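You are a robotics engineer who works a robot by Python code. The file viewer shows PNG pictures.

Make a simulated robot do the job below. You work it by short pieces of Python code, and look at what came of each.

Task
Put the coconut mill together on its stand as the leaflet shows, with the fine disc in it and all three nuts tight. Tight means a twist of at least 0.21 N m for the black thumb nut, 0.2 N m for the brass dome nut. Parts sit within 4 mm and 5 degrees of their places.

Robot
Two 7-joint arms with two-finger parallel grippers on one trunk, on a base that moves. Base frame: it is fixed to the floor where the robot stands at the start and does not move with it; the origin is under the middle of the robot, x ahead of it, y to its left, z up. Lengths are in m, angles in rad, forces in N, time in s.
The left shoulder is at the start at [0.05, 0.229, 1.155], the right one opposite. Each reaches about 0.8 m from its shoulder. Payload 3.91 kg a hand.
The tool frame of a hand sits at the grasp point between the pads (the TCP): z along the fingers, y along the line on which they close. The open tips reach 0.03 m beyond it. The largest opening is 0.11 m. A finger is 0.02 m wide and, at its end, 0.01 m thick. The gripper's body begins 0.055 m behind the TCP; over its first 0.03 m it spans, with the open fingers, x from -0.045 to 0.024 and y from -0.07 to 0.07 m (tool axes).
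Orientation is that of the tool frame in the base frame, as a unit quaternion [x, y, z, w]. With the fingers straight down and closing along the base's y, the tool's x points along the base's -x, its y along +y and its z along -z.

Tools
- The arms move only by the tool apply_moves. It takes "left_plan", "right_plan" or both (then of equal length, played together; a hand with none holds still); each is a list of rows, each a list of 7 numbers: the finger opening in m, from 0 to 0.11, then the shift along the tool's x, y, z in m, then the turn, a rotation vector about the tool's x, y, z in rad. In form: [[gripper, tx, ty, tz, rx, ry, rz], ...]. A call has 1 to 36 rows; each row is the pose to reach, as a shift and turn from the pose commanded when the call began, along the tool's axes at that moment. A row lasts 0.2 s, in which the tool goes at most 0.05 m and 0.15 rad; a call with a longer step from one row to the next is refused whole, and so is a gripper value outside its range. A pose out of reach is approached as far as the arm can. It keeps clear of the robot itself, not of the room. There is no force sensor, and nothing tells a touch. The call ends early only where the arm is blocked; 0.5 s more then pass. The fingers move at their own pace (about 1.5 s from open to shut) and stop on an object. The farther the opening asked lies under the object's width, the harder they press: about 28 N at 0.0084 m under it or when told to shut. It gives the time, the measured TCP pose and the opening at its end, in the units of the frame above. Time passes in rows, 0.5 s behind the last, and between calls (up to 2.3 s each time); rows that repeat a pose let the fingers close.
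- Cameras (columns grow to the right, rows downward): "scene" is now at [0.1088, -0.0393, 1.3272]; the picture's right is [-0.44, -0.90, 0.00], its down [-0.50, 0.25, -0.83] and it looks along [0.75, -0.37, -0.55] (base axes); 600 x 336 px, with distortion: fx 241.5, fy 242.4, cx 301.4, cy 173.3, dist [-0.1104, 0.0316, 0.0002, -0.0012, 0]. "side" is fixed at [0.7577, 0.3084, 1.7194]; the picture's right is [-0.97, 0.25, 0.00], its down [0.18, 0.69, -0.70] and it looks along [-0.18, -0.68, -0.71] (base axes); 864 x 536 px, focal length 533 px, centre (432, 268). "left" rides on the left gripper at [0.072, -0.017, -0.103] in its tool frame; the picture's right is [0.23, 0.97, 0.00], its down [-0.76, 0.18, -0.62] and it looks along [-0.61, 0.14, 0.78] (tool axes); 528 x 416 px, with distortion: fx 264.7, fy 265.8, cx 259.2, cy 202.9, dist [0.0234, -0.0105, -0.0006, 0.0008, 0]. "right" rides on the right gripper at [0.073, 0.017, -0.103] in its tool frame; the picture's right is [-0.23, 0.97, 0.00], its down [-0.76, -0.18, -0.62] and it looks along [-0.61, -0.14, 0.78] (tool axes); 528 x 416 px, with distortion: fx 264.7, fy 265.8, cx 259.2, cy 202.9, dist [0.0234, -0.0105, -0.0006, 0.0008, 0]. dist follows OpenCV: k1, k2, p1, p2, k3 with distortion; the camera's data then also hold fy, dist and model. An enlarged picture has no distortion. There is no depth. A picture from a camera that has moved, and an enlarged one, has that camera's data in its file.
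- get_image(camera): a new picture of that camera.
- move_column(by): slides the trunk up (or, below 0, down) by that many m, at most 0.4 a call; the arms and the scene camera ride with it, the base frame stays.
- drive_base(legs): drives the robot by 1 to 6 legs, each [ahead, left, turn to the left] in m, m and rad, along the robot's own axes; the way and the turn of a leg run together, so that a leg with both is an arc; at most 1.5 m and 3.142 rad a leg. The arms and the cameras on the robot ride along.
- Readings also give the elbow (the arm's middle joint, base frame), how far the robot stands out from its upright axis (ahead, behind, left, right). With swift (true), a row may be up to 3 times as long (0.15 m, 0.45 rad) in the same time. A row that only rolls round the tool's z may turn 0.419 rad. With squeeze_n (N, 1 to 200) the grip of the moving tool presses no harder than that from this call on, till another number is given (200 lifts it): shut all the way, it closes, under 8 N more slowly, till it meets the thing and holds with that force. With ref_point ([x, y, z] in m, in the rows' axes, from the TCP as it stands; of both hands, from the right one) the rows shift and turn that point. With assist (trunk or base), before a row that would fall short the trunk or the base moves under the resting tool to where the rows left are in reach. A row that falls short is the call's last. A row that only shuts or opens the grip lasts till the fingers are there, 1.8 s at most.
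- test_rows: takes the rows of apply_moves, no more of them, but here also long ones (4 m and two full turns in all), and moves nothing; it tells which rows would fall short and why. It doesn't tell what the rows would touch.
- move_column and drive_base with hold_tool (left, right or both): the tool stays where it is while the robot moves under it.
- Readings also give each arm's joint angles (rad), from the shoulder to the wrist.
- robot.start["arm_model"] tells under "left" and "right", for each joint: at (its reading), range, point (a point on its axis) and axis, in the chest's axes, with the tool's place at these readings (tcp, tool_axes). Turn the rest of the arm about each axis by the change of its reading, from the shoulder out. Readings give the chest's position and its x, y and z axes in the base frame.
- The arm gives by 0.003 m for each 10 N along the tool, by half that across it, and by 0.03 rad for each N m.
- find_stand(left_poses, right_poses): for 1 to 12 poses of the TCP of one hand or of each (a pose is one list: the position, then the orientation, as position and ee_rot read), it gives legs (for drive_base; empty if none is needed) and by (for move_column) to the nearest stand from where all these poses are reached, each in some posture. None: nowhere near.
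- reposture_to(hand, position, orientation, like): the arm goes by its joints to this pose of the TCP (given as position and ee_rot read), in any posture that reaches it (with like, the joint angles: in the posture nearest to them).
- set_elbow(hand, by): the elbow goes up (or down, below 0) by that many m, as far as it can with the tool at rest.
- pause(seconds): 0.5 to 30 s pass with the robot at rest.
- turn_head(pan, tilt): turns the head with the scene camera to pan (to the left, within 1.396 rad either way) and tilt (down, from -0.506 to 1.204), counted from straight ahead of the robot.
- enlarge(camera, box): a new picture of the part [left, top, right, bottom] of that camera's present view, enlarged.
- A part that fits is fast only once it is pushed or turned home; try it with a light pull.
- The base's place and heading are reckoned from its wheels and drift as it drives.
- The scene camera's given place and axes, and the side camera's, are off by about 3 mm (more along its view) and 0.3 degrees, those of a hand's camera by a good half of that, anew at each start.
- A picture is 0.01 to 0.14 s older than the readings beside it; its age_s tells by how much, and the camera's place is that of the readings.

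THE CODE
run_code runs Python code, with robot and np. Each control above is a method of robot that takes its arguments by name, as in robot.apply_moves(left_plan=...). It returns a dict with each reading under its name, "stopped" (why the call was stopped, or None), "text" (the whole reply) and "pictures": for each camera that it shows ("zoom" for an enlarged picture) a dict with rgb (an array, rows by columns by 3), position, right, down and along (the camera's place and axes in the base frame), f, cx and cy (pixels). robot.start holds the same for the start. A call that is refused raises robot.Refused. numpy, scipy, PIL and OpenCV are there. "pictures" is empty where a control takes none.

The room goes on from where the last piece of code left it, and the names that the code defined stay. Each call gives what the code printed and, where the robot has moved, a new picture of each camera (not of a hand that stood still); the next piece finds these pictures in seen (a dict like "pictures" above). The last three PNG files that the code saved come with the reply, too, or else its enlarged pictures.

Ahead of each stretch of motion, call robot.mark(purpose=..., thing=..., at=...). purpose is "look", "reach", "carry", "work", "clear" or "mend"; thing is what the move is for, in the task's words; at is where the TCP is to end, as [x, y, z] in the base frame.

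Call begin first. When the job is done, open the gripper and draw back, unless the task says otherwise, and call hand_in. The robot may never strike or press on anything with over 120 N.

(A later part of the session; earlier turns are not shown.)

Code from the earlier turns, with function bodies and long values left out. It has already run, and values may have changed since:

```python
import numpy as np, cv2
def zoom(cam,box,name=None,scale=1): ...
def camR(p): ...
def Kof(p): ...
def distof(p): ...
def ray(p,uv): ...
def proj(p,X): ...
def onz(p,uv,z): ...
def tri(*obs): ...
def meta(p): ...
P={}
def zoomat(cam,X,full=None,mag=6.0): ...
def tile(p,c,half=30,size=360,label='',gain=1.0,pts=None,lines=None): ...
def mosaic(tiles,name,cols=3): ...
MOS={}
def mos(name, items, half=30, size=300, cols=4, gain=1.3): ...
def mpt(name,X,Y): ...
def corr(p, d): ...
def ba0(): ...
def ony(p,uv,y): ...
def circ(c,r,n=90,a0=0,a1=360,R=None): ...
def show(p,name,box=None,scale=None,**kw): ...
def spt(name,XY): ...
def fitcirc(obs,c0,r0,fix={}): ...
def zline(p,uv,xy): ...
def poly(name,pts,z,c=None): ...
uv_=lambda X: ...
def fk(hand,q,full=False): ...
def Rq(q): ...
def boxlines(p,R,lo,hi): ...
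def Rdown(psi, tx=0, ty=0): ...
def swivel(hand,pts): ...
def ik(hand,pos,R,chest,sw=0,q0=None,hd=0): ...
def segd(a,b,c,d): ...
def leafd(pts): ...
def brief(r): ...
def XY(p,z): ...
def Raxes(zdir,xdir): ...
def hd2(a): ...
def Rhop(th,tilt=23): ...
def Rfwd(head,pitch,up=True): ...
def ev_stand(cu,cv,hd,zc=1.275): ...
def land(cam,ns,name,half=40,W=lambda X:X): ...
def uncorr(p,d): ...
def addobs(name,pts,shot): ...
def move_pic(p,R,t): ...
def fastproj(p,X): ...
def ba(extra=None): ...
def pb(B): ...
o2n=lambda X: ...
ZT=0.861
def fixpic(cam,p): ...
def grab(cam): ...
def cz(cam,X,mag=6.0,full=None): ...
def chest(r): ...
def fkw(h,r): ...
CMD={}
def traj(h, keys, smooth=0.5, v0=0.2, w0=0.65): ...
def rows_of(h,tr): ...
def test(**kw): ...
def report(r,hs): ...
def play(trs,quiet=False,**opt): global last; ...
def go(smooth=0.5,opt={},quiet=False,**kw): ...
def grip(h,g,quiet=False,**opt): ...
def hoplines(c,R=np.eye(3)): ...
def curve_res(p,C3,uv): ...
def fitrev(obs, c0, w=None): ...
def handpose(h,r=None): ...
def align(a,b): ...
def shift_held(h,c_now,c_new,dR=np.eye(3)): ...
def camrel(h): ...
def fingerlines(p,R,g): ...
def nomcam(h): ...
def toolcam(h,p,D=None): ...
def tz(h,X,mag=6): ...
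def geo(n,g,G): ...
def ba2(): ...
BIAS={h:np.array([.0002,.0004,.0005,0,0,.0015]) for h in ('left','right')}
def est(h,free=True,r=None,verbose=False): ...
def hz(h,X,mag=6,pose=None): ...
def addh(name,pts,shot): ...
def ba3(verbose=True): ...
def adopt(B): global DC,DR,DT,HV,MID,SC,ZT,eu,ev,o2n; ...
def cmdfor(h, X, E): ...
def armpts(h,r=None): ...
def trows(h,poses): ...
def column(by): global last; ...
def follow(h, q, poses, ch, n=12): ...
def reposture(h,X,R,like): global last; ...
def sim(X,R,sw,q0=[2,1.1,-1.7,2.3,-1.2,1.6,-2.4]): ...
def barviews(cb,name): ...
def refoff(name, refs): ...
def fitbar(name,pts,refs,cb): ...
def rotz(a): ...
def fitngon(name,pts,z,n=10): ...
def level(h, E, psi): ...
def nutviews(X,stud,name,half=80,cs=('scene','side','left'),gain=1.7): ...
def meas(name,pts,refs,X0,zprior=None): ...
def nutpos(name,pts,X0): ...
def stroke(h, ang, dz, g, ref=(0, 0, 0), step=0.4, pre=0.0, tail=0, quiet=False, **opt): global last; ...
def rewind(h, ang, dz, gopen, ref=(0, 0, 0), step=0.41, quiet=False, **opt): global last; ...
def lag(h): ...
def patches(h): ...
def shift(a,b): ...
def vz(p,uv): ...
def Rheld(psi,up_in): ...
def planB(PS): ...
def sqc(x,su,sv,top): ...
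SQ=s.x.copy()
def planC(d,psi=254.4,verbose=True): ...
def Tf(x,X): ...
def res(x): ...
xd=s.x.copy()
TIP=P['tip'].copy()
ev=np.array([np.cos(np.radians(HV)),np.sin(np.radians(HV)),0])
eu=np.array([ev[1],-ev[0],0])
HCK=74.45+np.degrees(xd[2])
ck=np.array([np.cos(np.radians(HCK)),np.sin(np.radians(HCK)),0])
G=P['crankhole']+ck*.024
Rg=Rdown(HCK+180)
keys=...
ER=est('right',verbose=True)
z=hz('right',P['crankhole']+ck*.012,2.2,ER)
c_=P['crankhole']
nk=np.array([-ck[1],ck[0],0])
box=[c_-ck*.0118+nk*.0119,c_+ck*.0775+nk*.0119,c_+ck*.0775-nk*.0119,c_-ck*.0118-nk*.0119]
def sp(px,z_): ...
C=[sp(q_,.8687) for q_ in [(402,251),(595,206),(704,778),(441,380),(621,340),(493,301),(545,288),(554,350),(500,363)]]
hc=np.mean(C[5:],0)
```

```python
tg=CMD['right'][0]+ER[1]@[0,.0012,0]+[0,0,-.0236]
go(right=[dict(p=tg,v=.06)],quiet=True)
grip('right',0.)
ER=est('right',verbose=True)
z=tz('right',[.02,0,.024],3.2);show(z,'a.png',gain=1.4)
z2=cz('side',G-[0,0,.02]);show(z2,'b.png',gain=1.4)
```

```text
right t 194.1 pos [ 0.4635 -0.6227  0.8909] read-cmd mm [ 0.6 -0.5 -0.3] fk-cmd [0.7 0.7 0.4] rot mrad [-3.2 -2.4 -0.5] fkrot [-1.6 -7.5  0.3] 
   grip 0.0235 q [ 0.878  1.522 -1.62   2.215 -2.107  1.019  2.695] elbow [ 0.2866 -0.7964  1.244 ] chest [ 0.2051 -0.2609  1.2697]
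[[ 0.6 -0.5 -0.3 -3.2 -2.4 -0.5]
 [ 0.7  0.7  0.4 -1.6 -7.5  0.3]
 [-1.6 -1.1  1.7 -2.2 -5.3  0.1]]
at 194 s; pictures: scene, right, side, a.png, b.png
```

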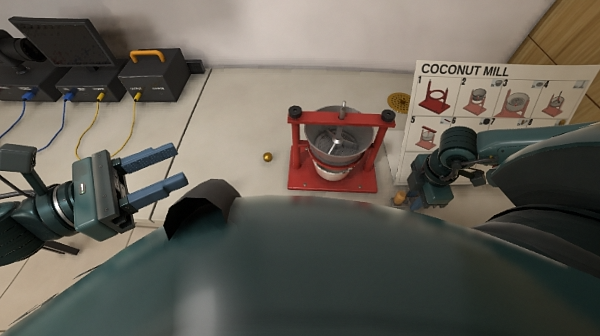

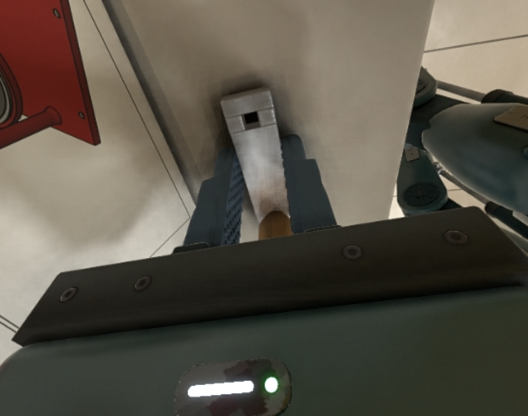

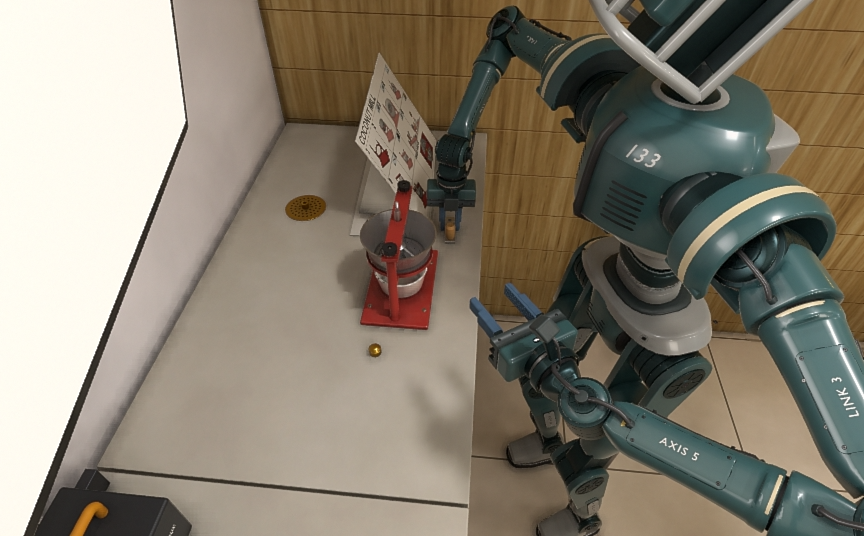

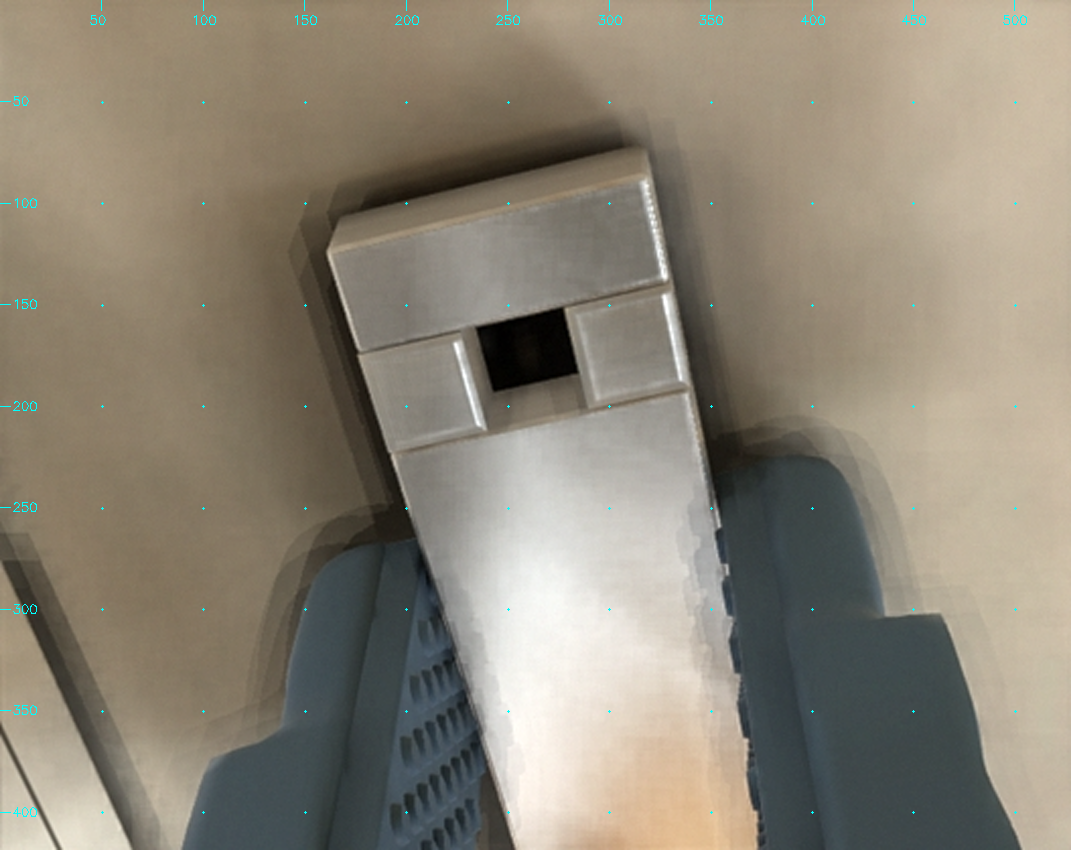

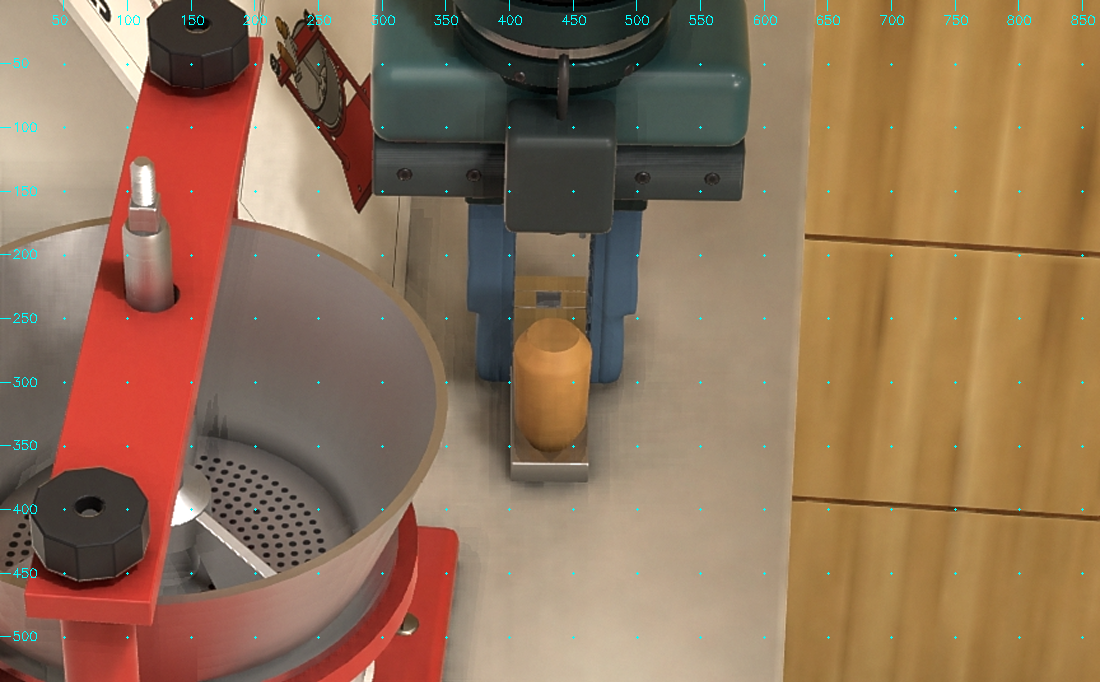

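```python
ZP=.0234
C=np.array([onz(*spt('a.png',q_),ZP) for q_ in [(327,251),(650,177),(389,454),(692,390),(474,327),(566,308),(586,411),(487,433),(519,848),(758,848)]])
print(np.round(C,4));CK_IN=C[4:8].mean(0);print('w',np.linalg.norm(C[0]-C[1]),np.linalg.norm(C[2]-C[3]),'hole',CK_IN,np.linalg.norm(C[4]-C[5]),np.linalg.norm(C[5]-C[6]))
up_in=ER[1].T@np.array([0,0,1.]);print(up_in)
CK_UP=up_in.copy()
PSI=SQ[2]+270
Rt=Rheld(PSI,CK_UP)
tg=np.r_[TIP[:2],TIP[2]+.005+.008]-Rt@CK_IN-BIAS['right'][:3];print(tg)
p0=CMD['right'][0]
keys=[dict(p=p0+[0,0,.03],v=.1),dict(p=XY(p0,1.05)+[.004,0,0],R=Rdown(262),v=.2),dict(p=[.505,-.575,1.15],R=Rdown(295),v=.2),dict(p=XY(tg,1.15),R=Rt,v=.16),dict(p=tg,v=.05)]
test(right=keys)
```

```text
[[ 0.0363 -0.0115  0.0234]
 [ 0.036   0.0122  0.0234]
 [ 0.0204 -0.0117  0.0234]
 [ 0.0201  0.0122  0.0234]
 [ 0.0285 -0.0027  0.0234]
 [ 0.0283  0.0043  0.0234]
 [ 0.0203  0.004   0.0234]
 [ 0.0203 -0.0039  0.0234]
 [-0.019  -0.0114  0.0234]
 [-0.024   0.0099  0.0234]]
w 0.023747036666831214 0.02393358539118092 hole [0.0244 0.0004 0.0234] 0.0069788661845969335 0.008053339227107718
[ 0.0003 -0.0036 -1.    ]
[ 0.5951 -0.4565  1.1319]
20 rows: every row is in reach
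at 194 s; pictures: scene, side
```

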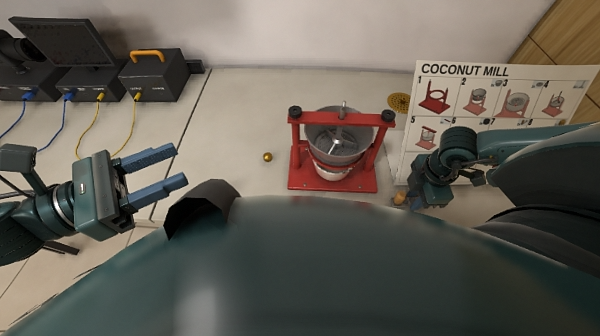

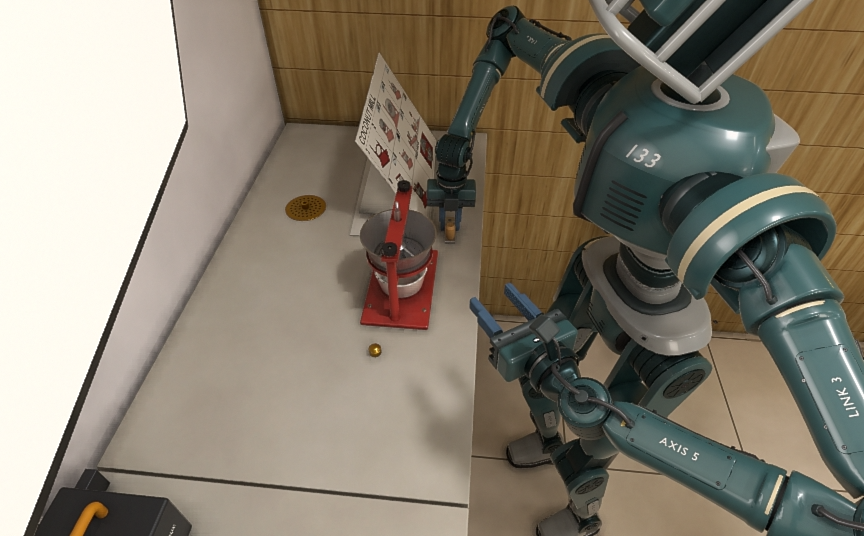

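```python
robot.mark(purpose='carry',thing='crank',at=[round(float(tg[0]),4),round(float(tg[1]),4),1.108])
go(right=keys)
ER=est('right',verbose=True);EL=est('left')
def ckviews(name='a.png',half=75):
    X=ER[0]+ER[1]@CK_IN;it=[];Q=(X+TIP)/2
    for c_ in('side','left','right','scene'):
        z=cz(c_,Q) if c_ in('side','scene') else hz(c_,Q,6 if c_=='left' else 3,EL if c_=='left' else ER)
        it.append((c_+'|tip',z,proj(z,Q),proj(z,[TIP,X])))
    mos(name,it,half=half,size=600,cols=2,gain=1.5)
ckviews()
```

```text
right t 198.6 pos [ 0.5946 -0.4574  1.1318] read-cmd mm [-0.5 -0.9 -0.1] fk-cmd [ 1.4 -0.6 -0.6] rot mrad [ 1.9 -3.5  3.8] fkrot [ 2.8 -4.5  1.4] 
   grip 0.0234 q [ 1.477  0.904 -1.283  2.08  -1.52   1.778  1.511] elbow [ 0.4608 -0.7161  1.2553] chest [ 0.2063 -0.2615  1.27  ]
[[-0.5 -0.9 -0.1  1.9 -3.5  3.8]
 [ 1.4 -0.6 -0.6  2.8 -4.5  1.4]
 [-0.1 -0.8  1.5  3.6 -3.1  2. ]]
at 199 s; pictures: scene, right, side, a.png
```

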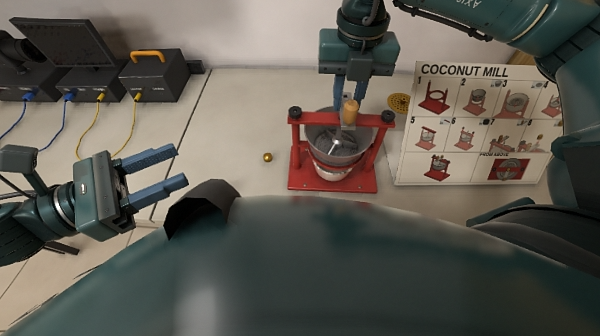

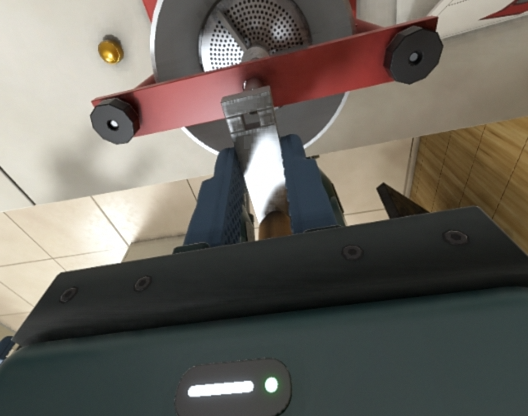

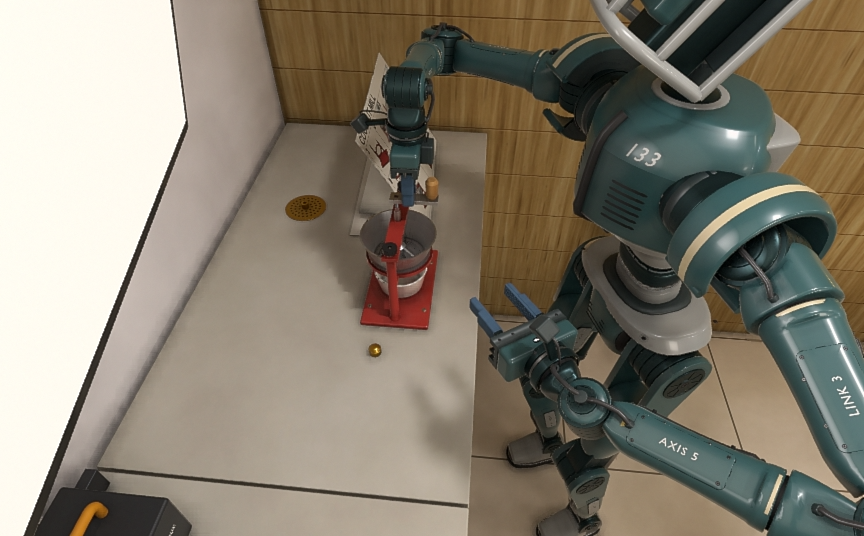

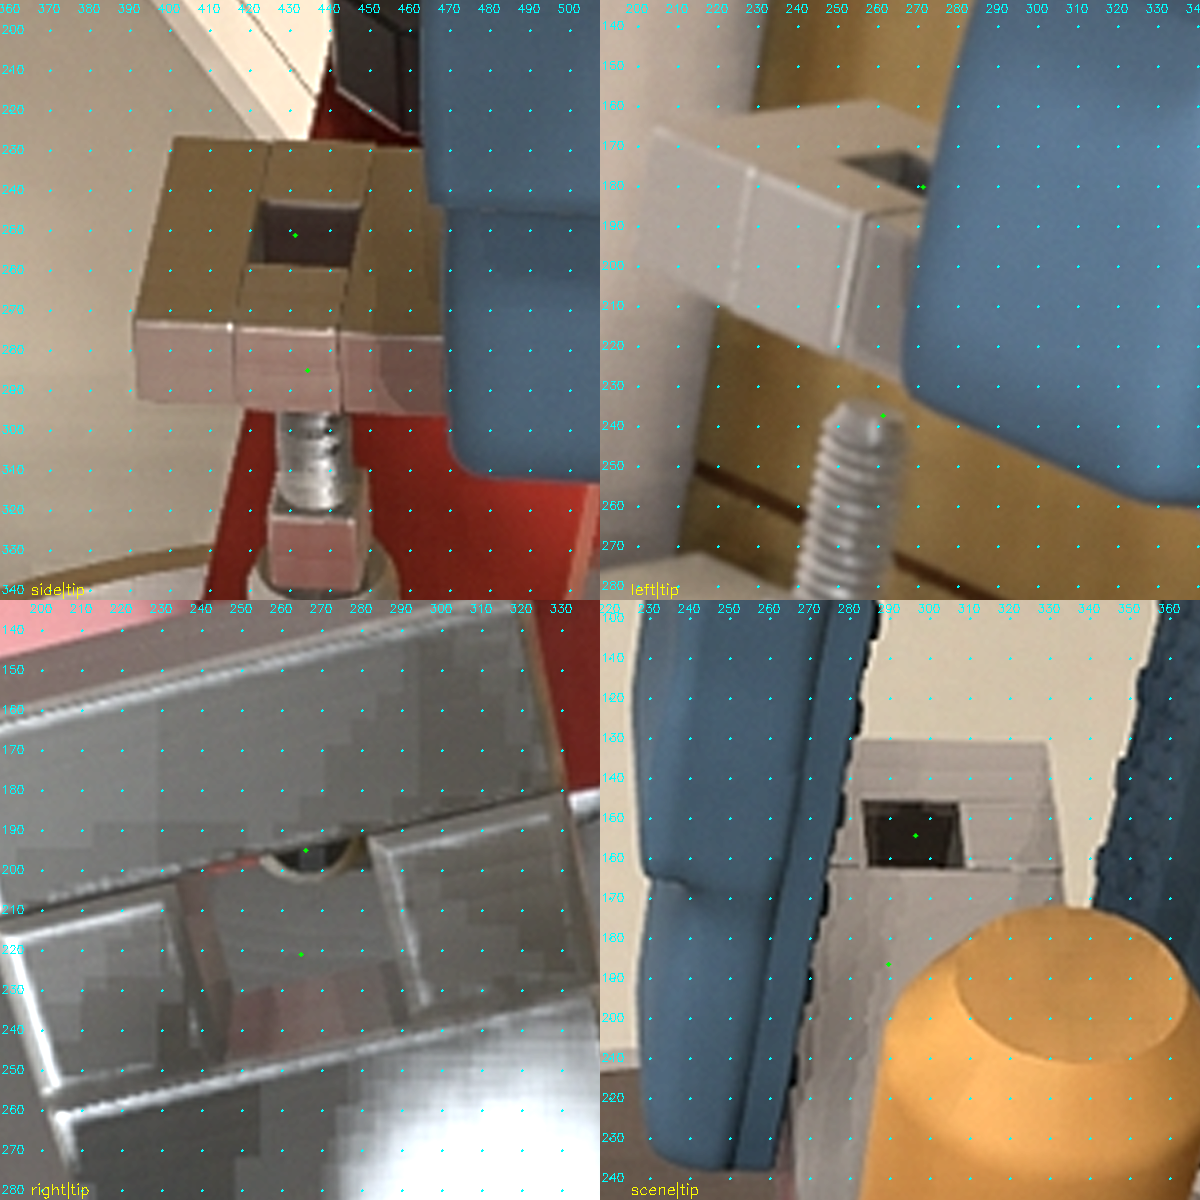

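```python
X0=ER[0]+ER[1]@CK_IN
mosA=MOS['a.png']
it=[]
for c_ in('scene','side'):
    full=grab(c_)
    for n in ('nutL','nutR'):
        z=cz(c_,P[n],full=full);it.append((c_+'|'+n,z,proj(z,P[n]),proj(z,[P[n]])))
mos('b.png',it,half=25,size=300,cols=4,gain=1.8)
ob=[mpt('a.png',307,234)[1:],mpt('a.png',913,835)[1:]]
Xh,e=tri(*ob);print(Xh,e,X0,TIP)
def hdg(a,b,z_):
    A=onz(*mpt('a.png',*a)[1:],z_);B=onz(*mpt('a.png',*b)[1:],z_);d=B-A;return np.degrees(np.arctan2(d[1],d[0]))%90
print(hdg((135,320),(440,337),Xh[2]),hdg((175,137),(135,320),Xh[2]),hdg((858,740),(1047,744),Xh[2]),hdg((1047,744),(1066,905),Xh[2]),np.degrees(np.arctan2(ER[1][1,0],ER[1][0,0]))%90)
l,p,uv=mpt('a.png',302,851);print('tip by right cam',onz(p,uv,TIP[2])-TIP)
```

```text
[ 0.6175 -0.4646  1.1094] [0.16, 0.16] [ 0.6182 -0.4653  1.1088] [ 0.618  -0.4649  1.0957]
70.38756310801824 70.91250299879674 70.57952993545003 70.77323515826814 70.87464631004748
tip by right cam [0.     0.0002 0.    ]
at 199 s; pictures: b.png
```

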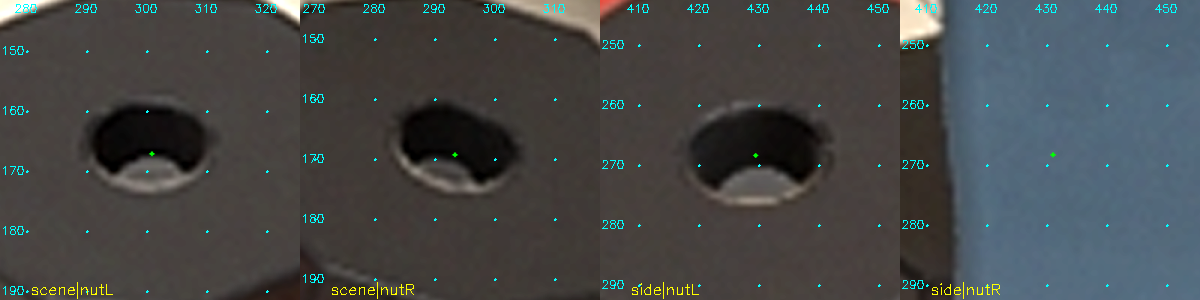

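```python
go(right=[dict(p=CMD['right'][0]+eu*.0002+[0,0,-.0155],v=.03)])
ER=est('right',verbose=True)
ckviews(half=70)
```

```text
right t 200.2 pos [ 0.5959 -0.4568  1.117 ] read-cmd mm [ 0.6 -0.2  0.6] fk-cmd [ 1.6 -0.4 -0.9] rot mrad [ 1.9 -3.5  1.8] fkrot [ 1.9 -4.   0.2] 
   grip 0.0234 q [ 1.445  0.908 -1.3    2.086 -1.557  1.751  1.508] elbow [ 0.4629 -0.7233  1.2526] chest [ 0.2064 -0.2615  1.27  ]
[[ 0.6 -0.2  0.6  1.9 -3.5  1.8]
 [ 1.6 -0.4 -0.9  1.9 -4.   0.2]
 [-0.7 -0.4  2.2  1.9 -3.3  1.9]]
at 200 s; pictures: scene, right, side, a.png
```

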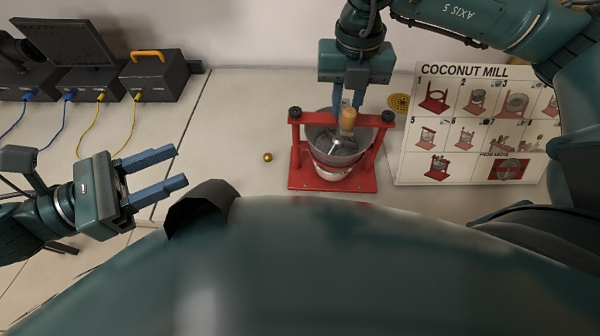

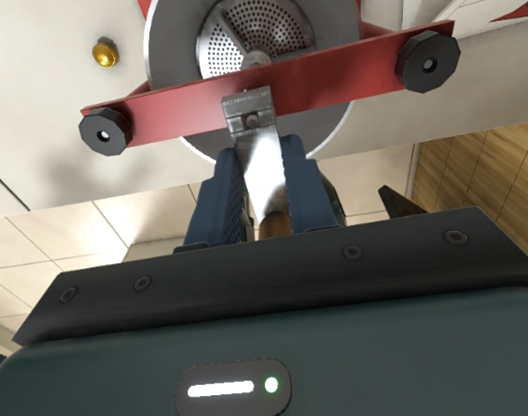

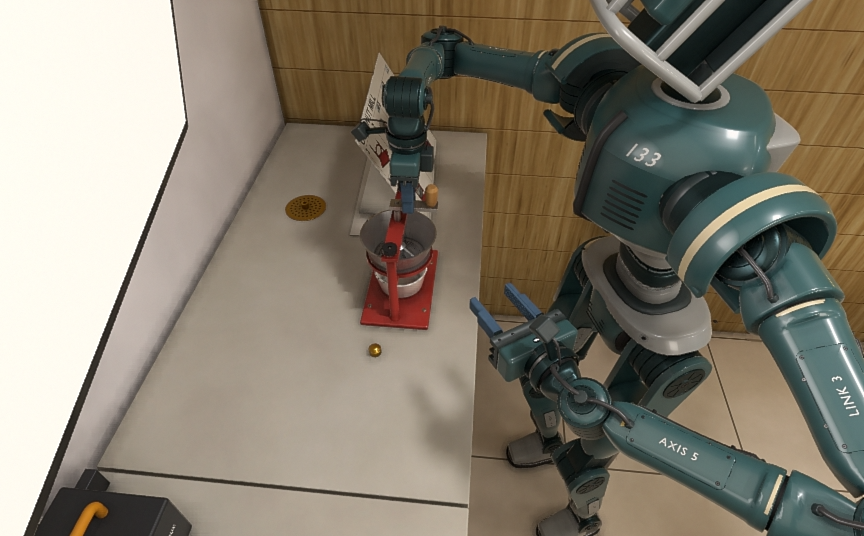

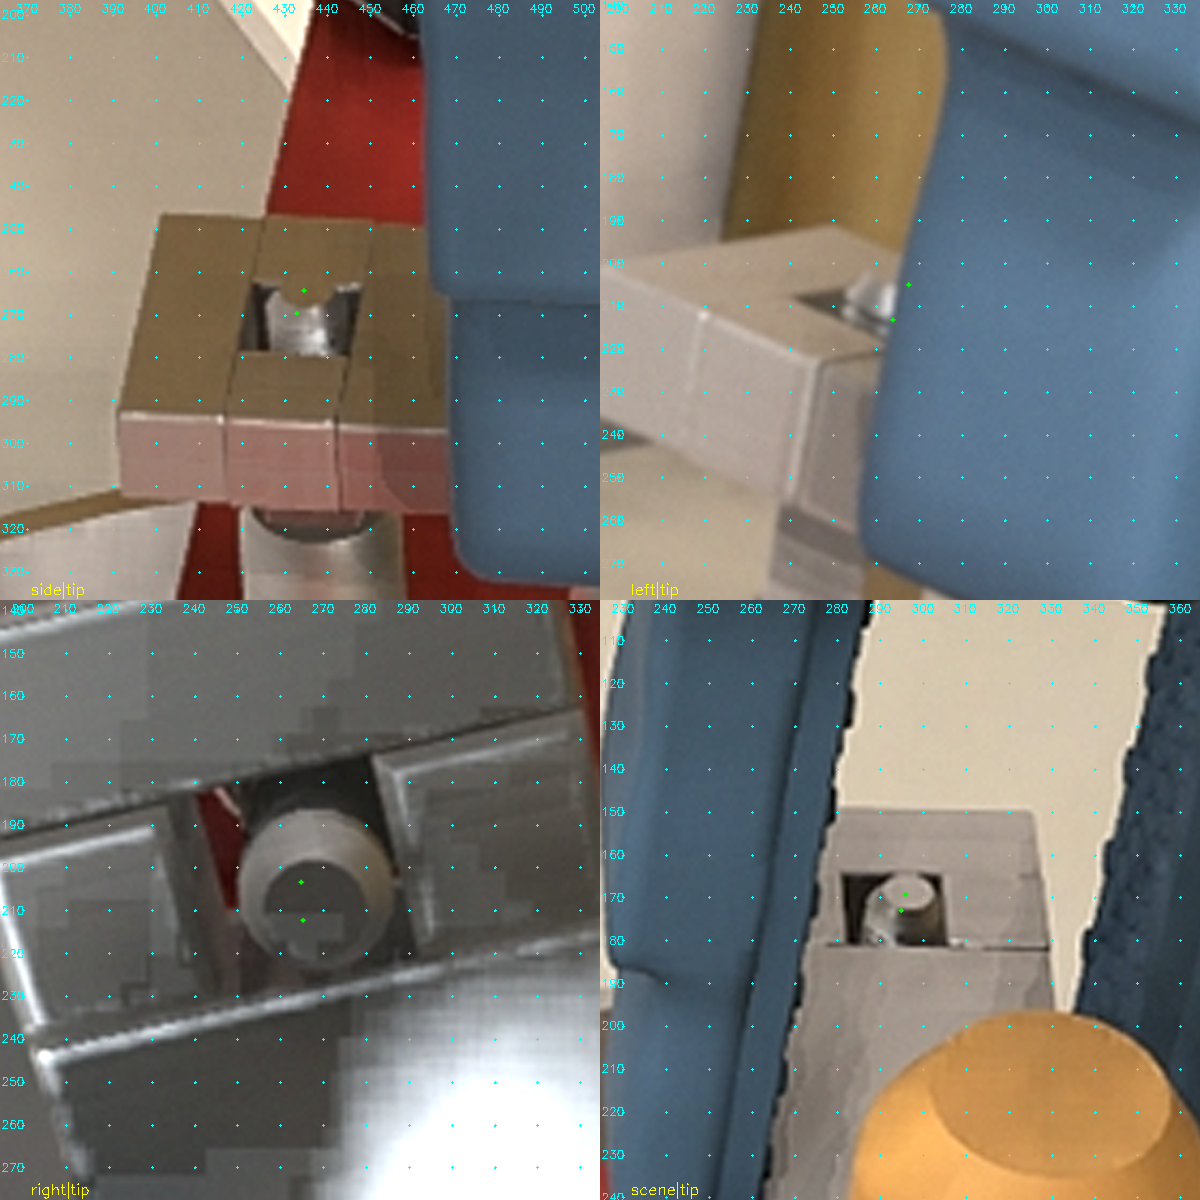

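```python
Xh,e=tri(mpt('a.png',301,317)[1:],mpt('a.png',894,909)[1:]);Xt,e2=tri(mpt('a.png',305,289)[1:],mpt('a.png',907,891)[1:])
d=Xt-Xh;print(Xh,Xt,'du,dv,dz',d@eu,d@ev,d[2],e,e2)
hr=onz(*mpt('a.png',296,878)[1:],TIP[2]-d[2]);tr=onz(*mpt('a.png',314,908)[1:],TIP[2]);d2=tr-hr;print('right cam',d2@eu,d2@ev)
```

```text
[ 0.6184 -0.4644  1.0938] [ 0.6179 -0.4649  1.0959] du,dv,dz -0.0002893257419374995 -0.0006956446868177878 0.002063709791848778 [0.11, 0.11] [0.12, 0.12]
right cam -0.0004913021449267008 -0.000647768024431096
at 200 s; pictures: none, as the robot has not moved
```

```python
p0=CMD['right'][0];cor=-.00035*eu-.00065*ev
go(right=[dict(p=p0+cor+[0,0,-.0007],t=.25),dict(p=p0+cor+[0,0,-.005],v=.015)],smooth=.3)
ER=est('right',verbose=True)
ckviews(half=70)
```

```text
right t 201.5 pos [ 0.5953 -0.4576  1.1118] read-cmd mm [ 0.6 -0.5  0.4] fk-cmd [ 1.7 -1.5 -1. ] rot mrad [ 2.3 -1.5  3.8] fkrot [ 1.5 -2.3 -0. ] 
   grip 0.0234 q [ 1.435  0.915 -1.306  2.089 -1.567  1.742  1.503] elbow [ 0.4605 -0.7239  1.2486] chest [ 0.2063 -0.2614  1.27  ]
[[ 0.6 -0.5  0.4  2.3 -1.5  3.8]
 [ 1.7 -1.5 -1.   1.5 -2.3 -0. ]
 [ 0.5 -1.3  2.6  0.1 -4.6  2. ]]
at 202 s; pictures: scene, right, side, a.png
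```

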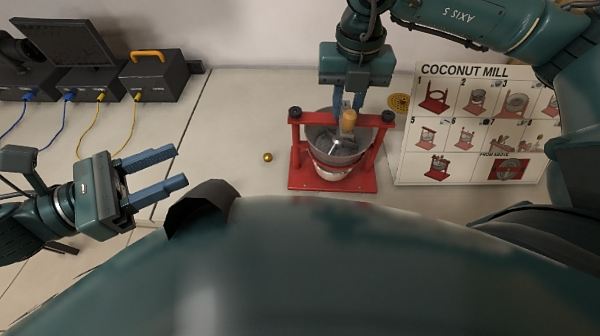

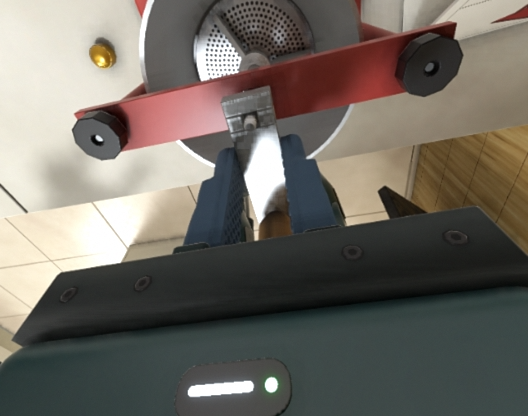

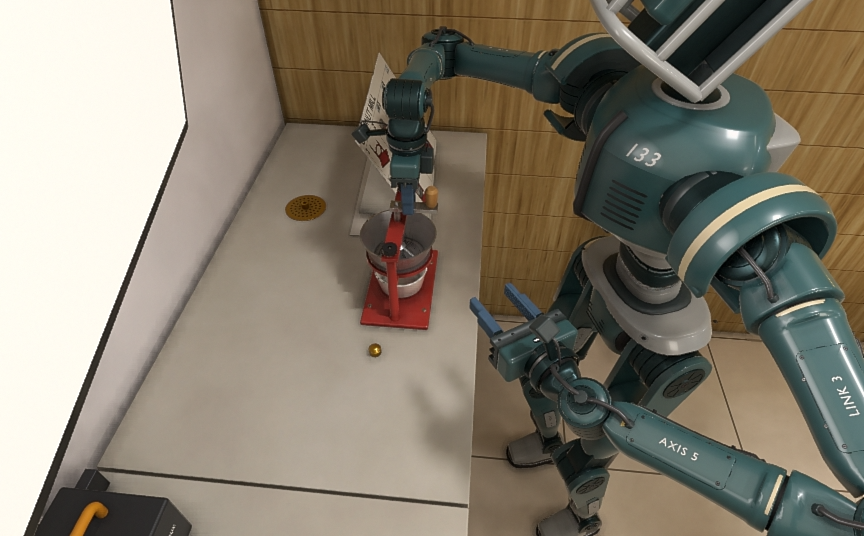

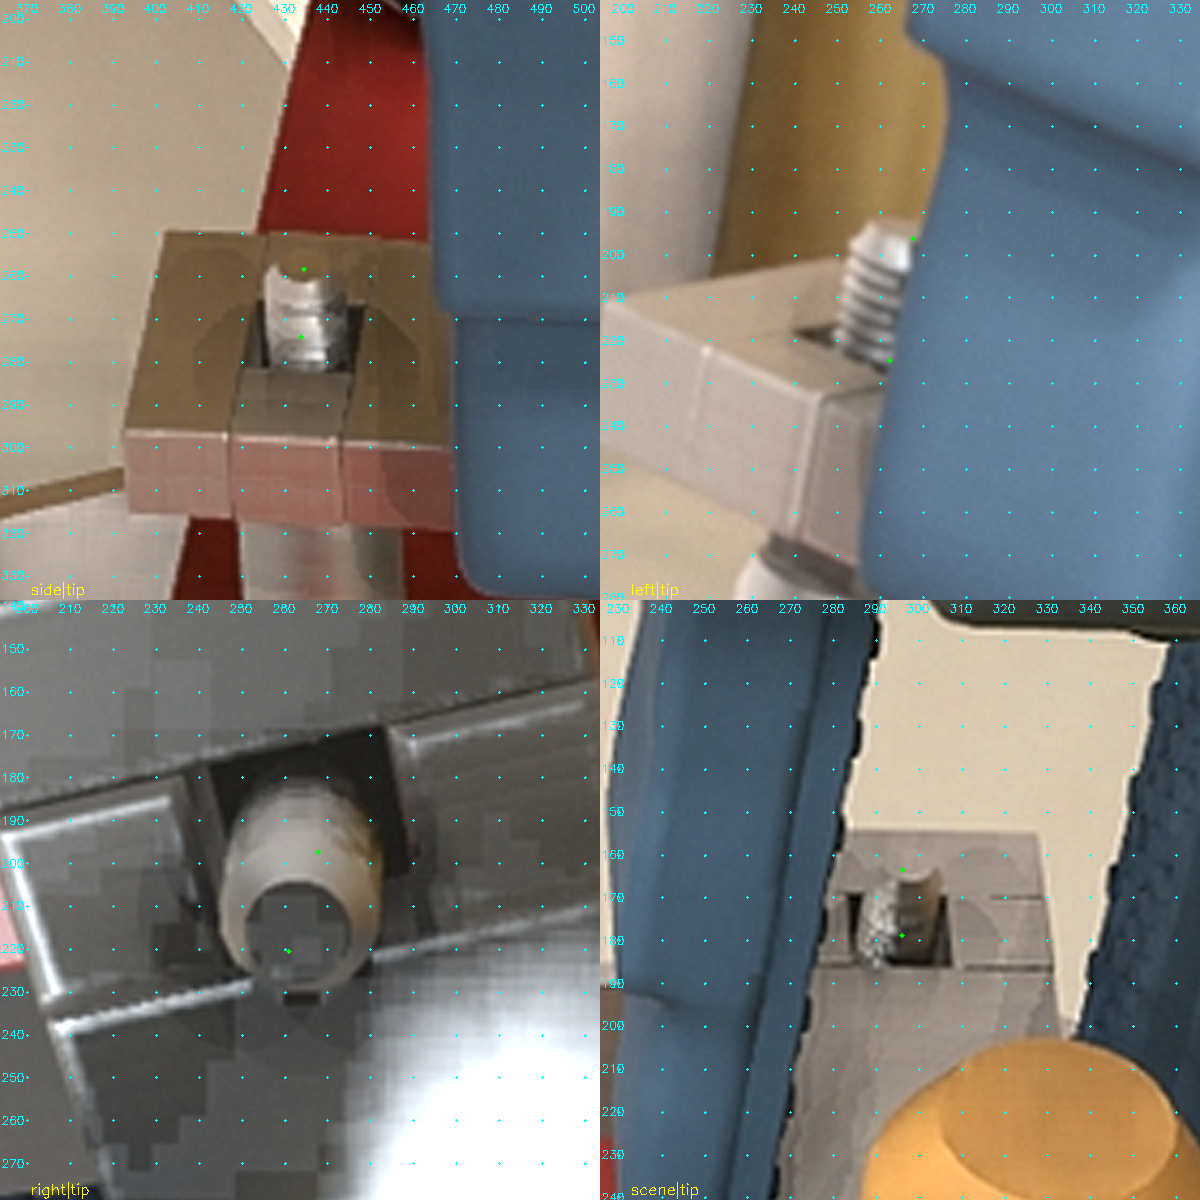

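```python
Xh,e=tri(mpt('a.png',304,337)[1:],mpt('a.png',899,931)[1:]);print(Xh,e)
robot.mark(purpose='work',thing='crank',at=[0.5947,-0.4571,1.1067])
go(right=[dict(p=CMD['right'][0]+[0,0,-.005],v=.015)],smooth=.3)
ER=est('right',False,verbose=True)
ckviews(half=70)
```

```text
[ 0.6182 -0.4657  1.089 ] [0.15, 0.15]
right t 202.6 pos [ 0.5956 -0.4578  1.1067] read-cmd mm [ 0.9 -0.7  0.3] fk-cmd [ 1.2 -0.6 -0.4] rot mrad [ 1.9 -3.5  3.8] fkrot [ 2.2 -3.6  1.4] 
   grip 0.0234 q [ 1.426  0.915 -1.311  2.093 -1.578  1.733  1.504] elbow [ 0.4612 -0.7229  1.2476] chest [ 0.2063 -0.2614  1.27  ]
[[ 0.9 -0.7  0.3  1.9 -3.5  3.8]
 [ 1.2 -0.6 -0.4  2.2 -3.6  1.4]
 [-1.8 -0.6  3.2  3.5 -2.9  2.2]]
at 203 s; pictures: scene, right, side, a.png
```

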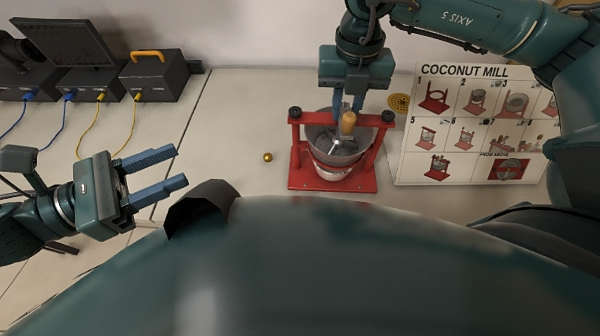

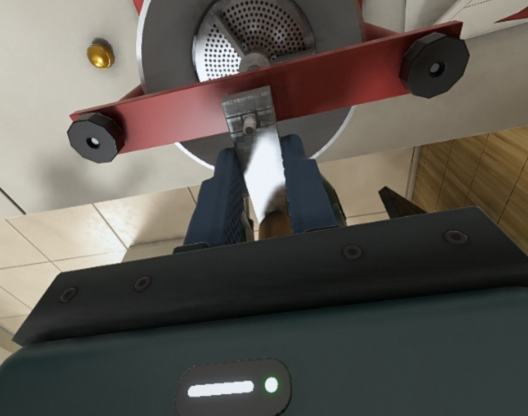

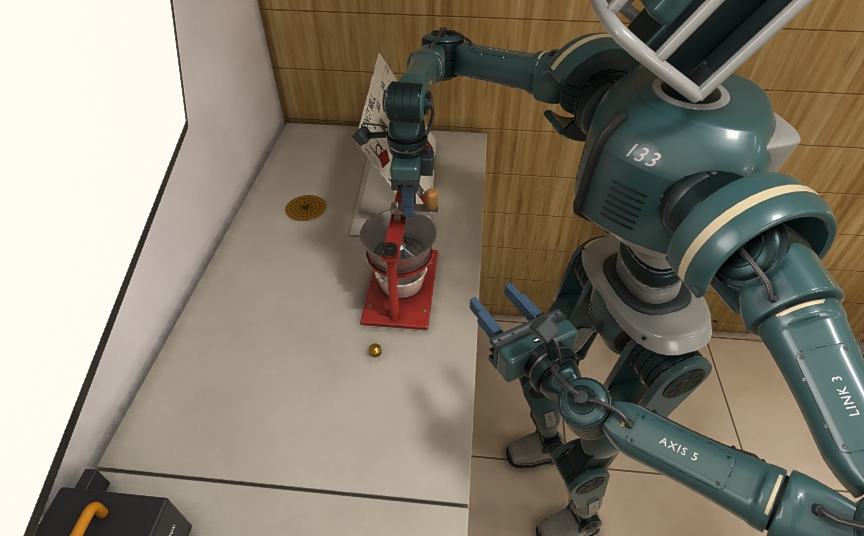

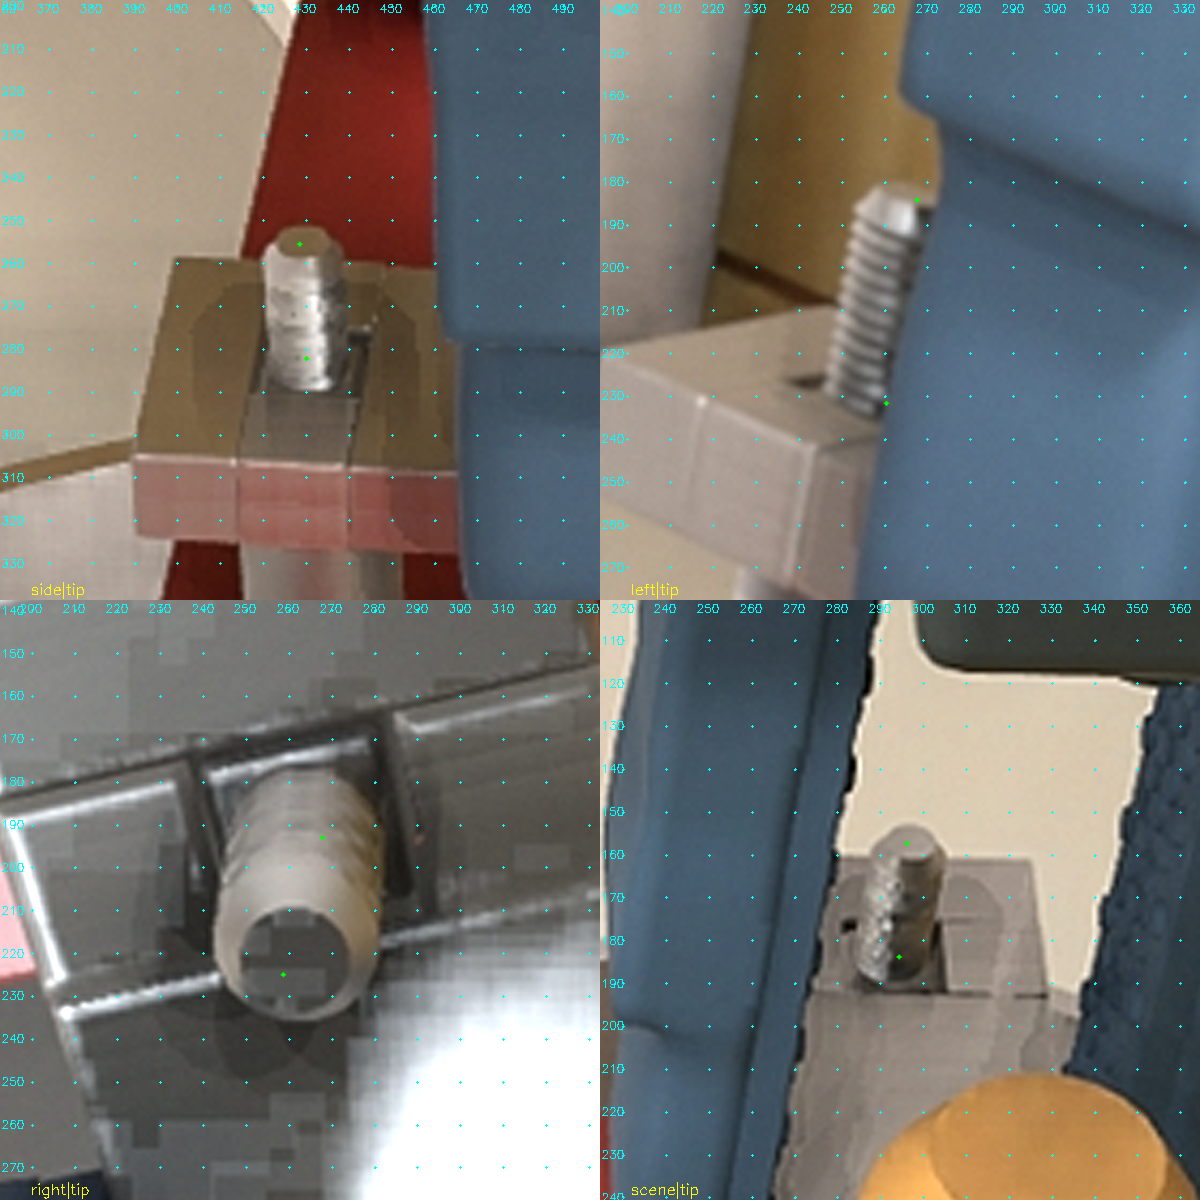

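```python
Xh,e=tri(mpt('a.png',308,362)[1:],mpt('a.png',894,955)[1:]);print(Xh,e)
robot.mark(purpose='clear',thing='crank',at=[0.5947,-0.4571,1.175])
grip('right',.044)
def ckside(name='a.png'):
    Q=np.r_[TIP[:2],1.095]-eu*.03
    z=cz('side',Q);z2=hz('left',Q,4,EL)
    mos(name,[('side',z,proj(z,Q),[]),('left',z2,proj(z2,Q),[])],half=170,size=680,cols=2,gain=1.4)
ckside()
```

```text
[ 0.6178 -0.4655  1.0842] [0.11, 0.11]
right t 203.4 pos [ 0.5946 -0.4574  1.1061] read-cmd mm [-0.1 -0.3 -0.3] fk-cmd [ 0.8 -0.5 -2.1] rot mrad [ 1.9 -3.5  3.8] fkrot [ 2.2 -2.5  1.9] 
   grip 0.0444 q [ 1.422  0.915 -1.312  2.094 -1.581  1.731  1.504] elbow [ 0.4612 -0.7229  1.2476] chest [ 0.2063 -0.2615  1.27  ]
at 203 s; pictures: scene, right, side, a.png
```

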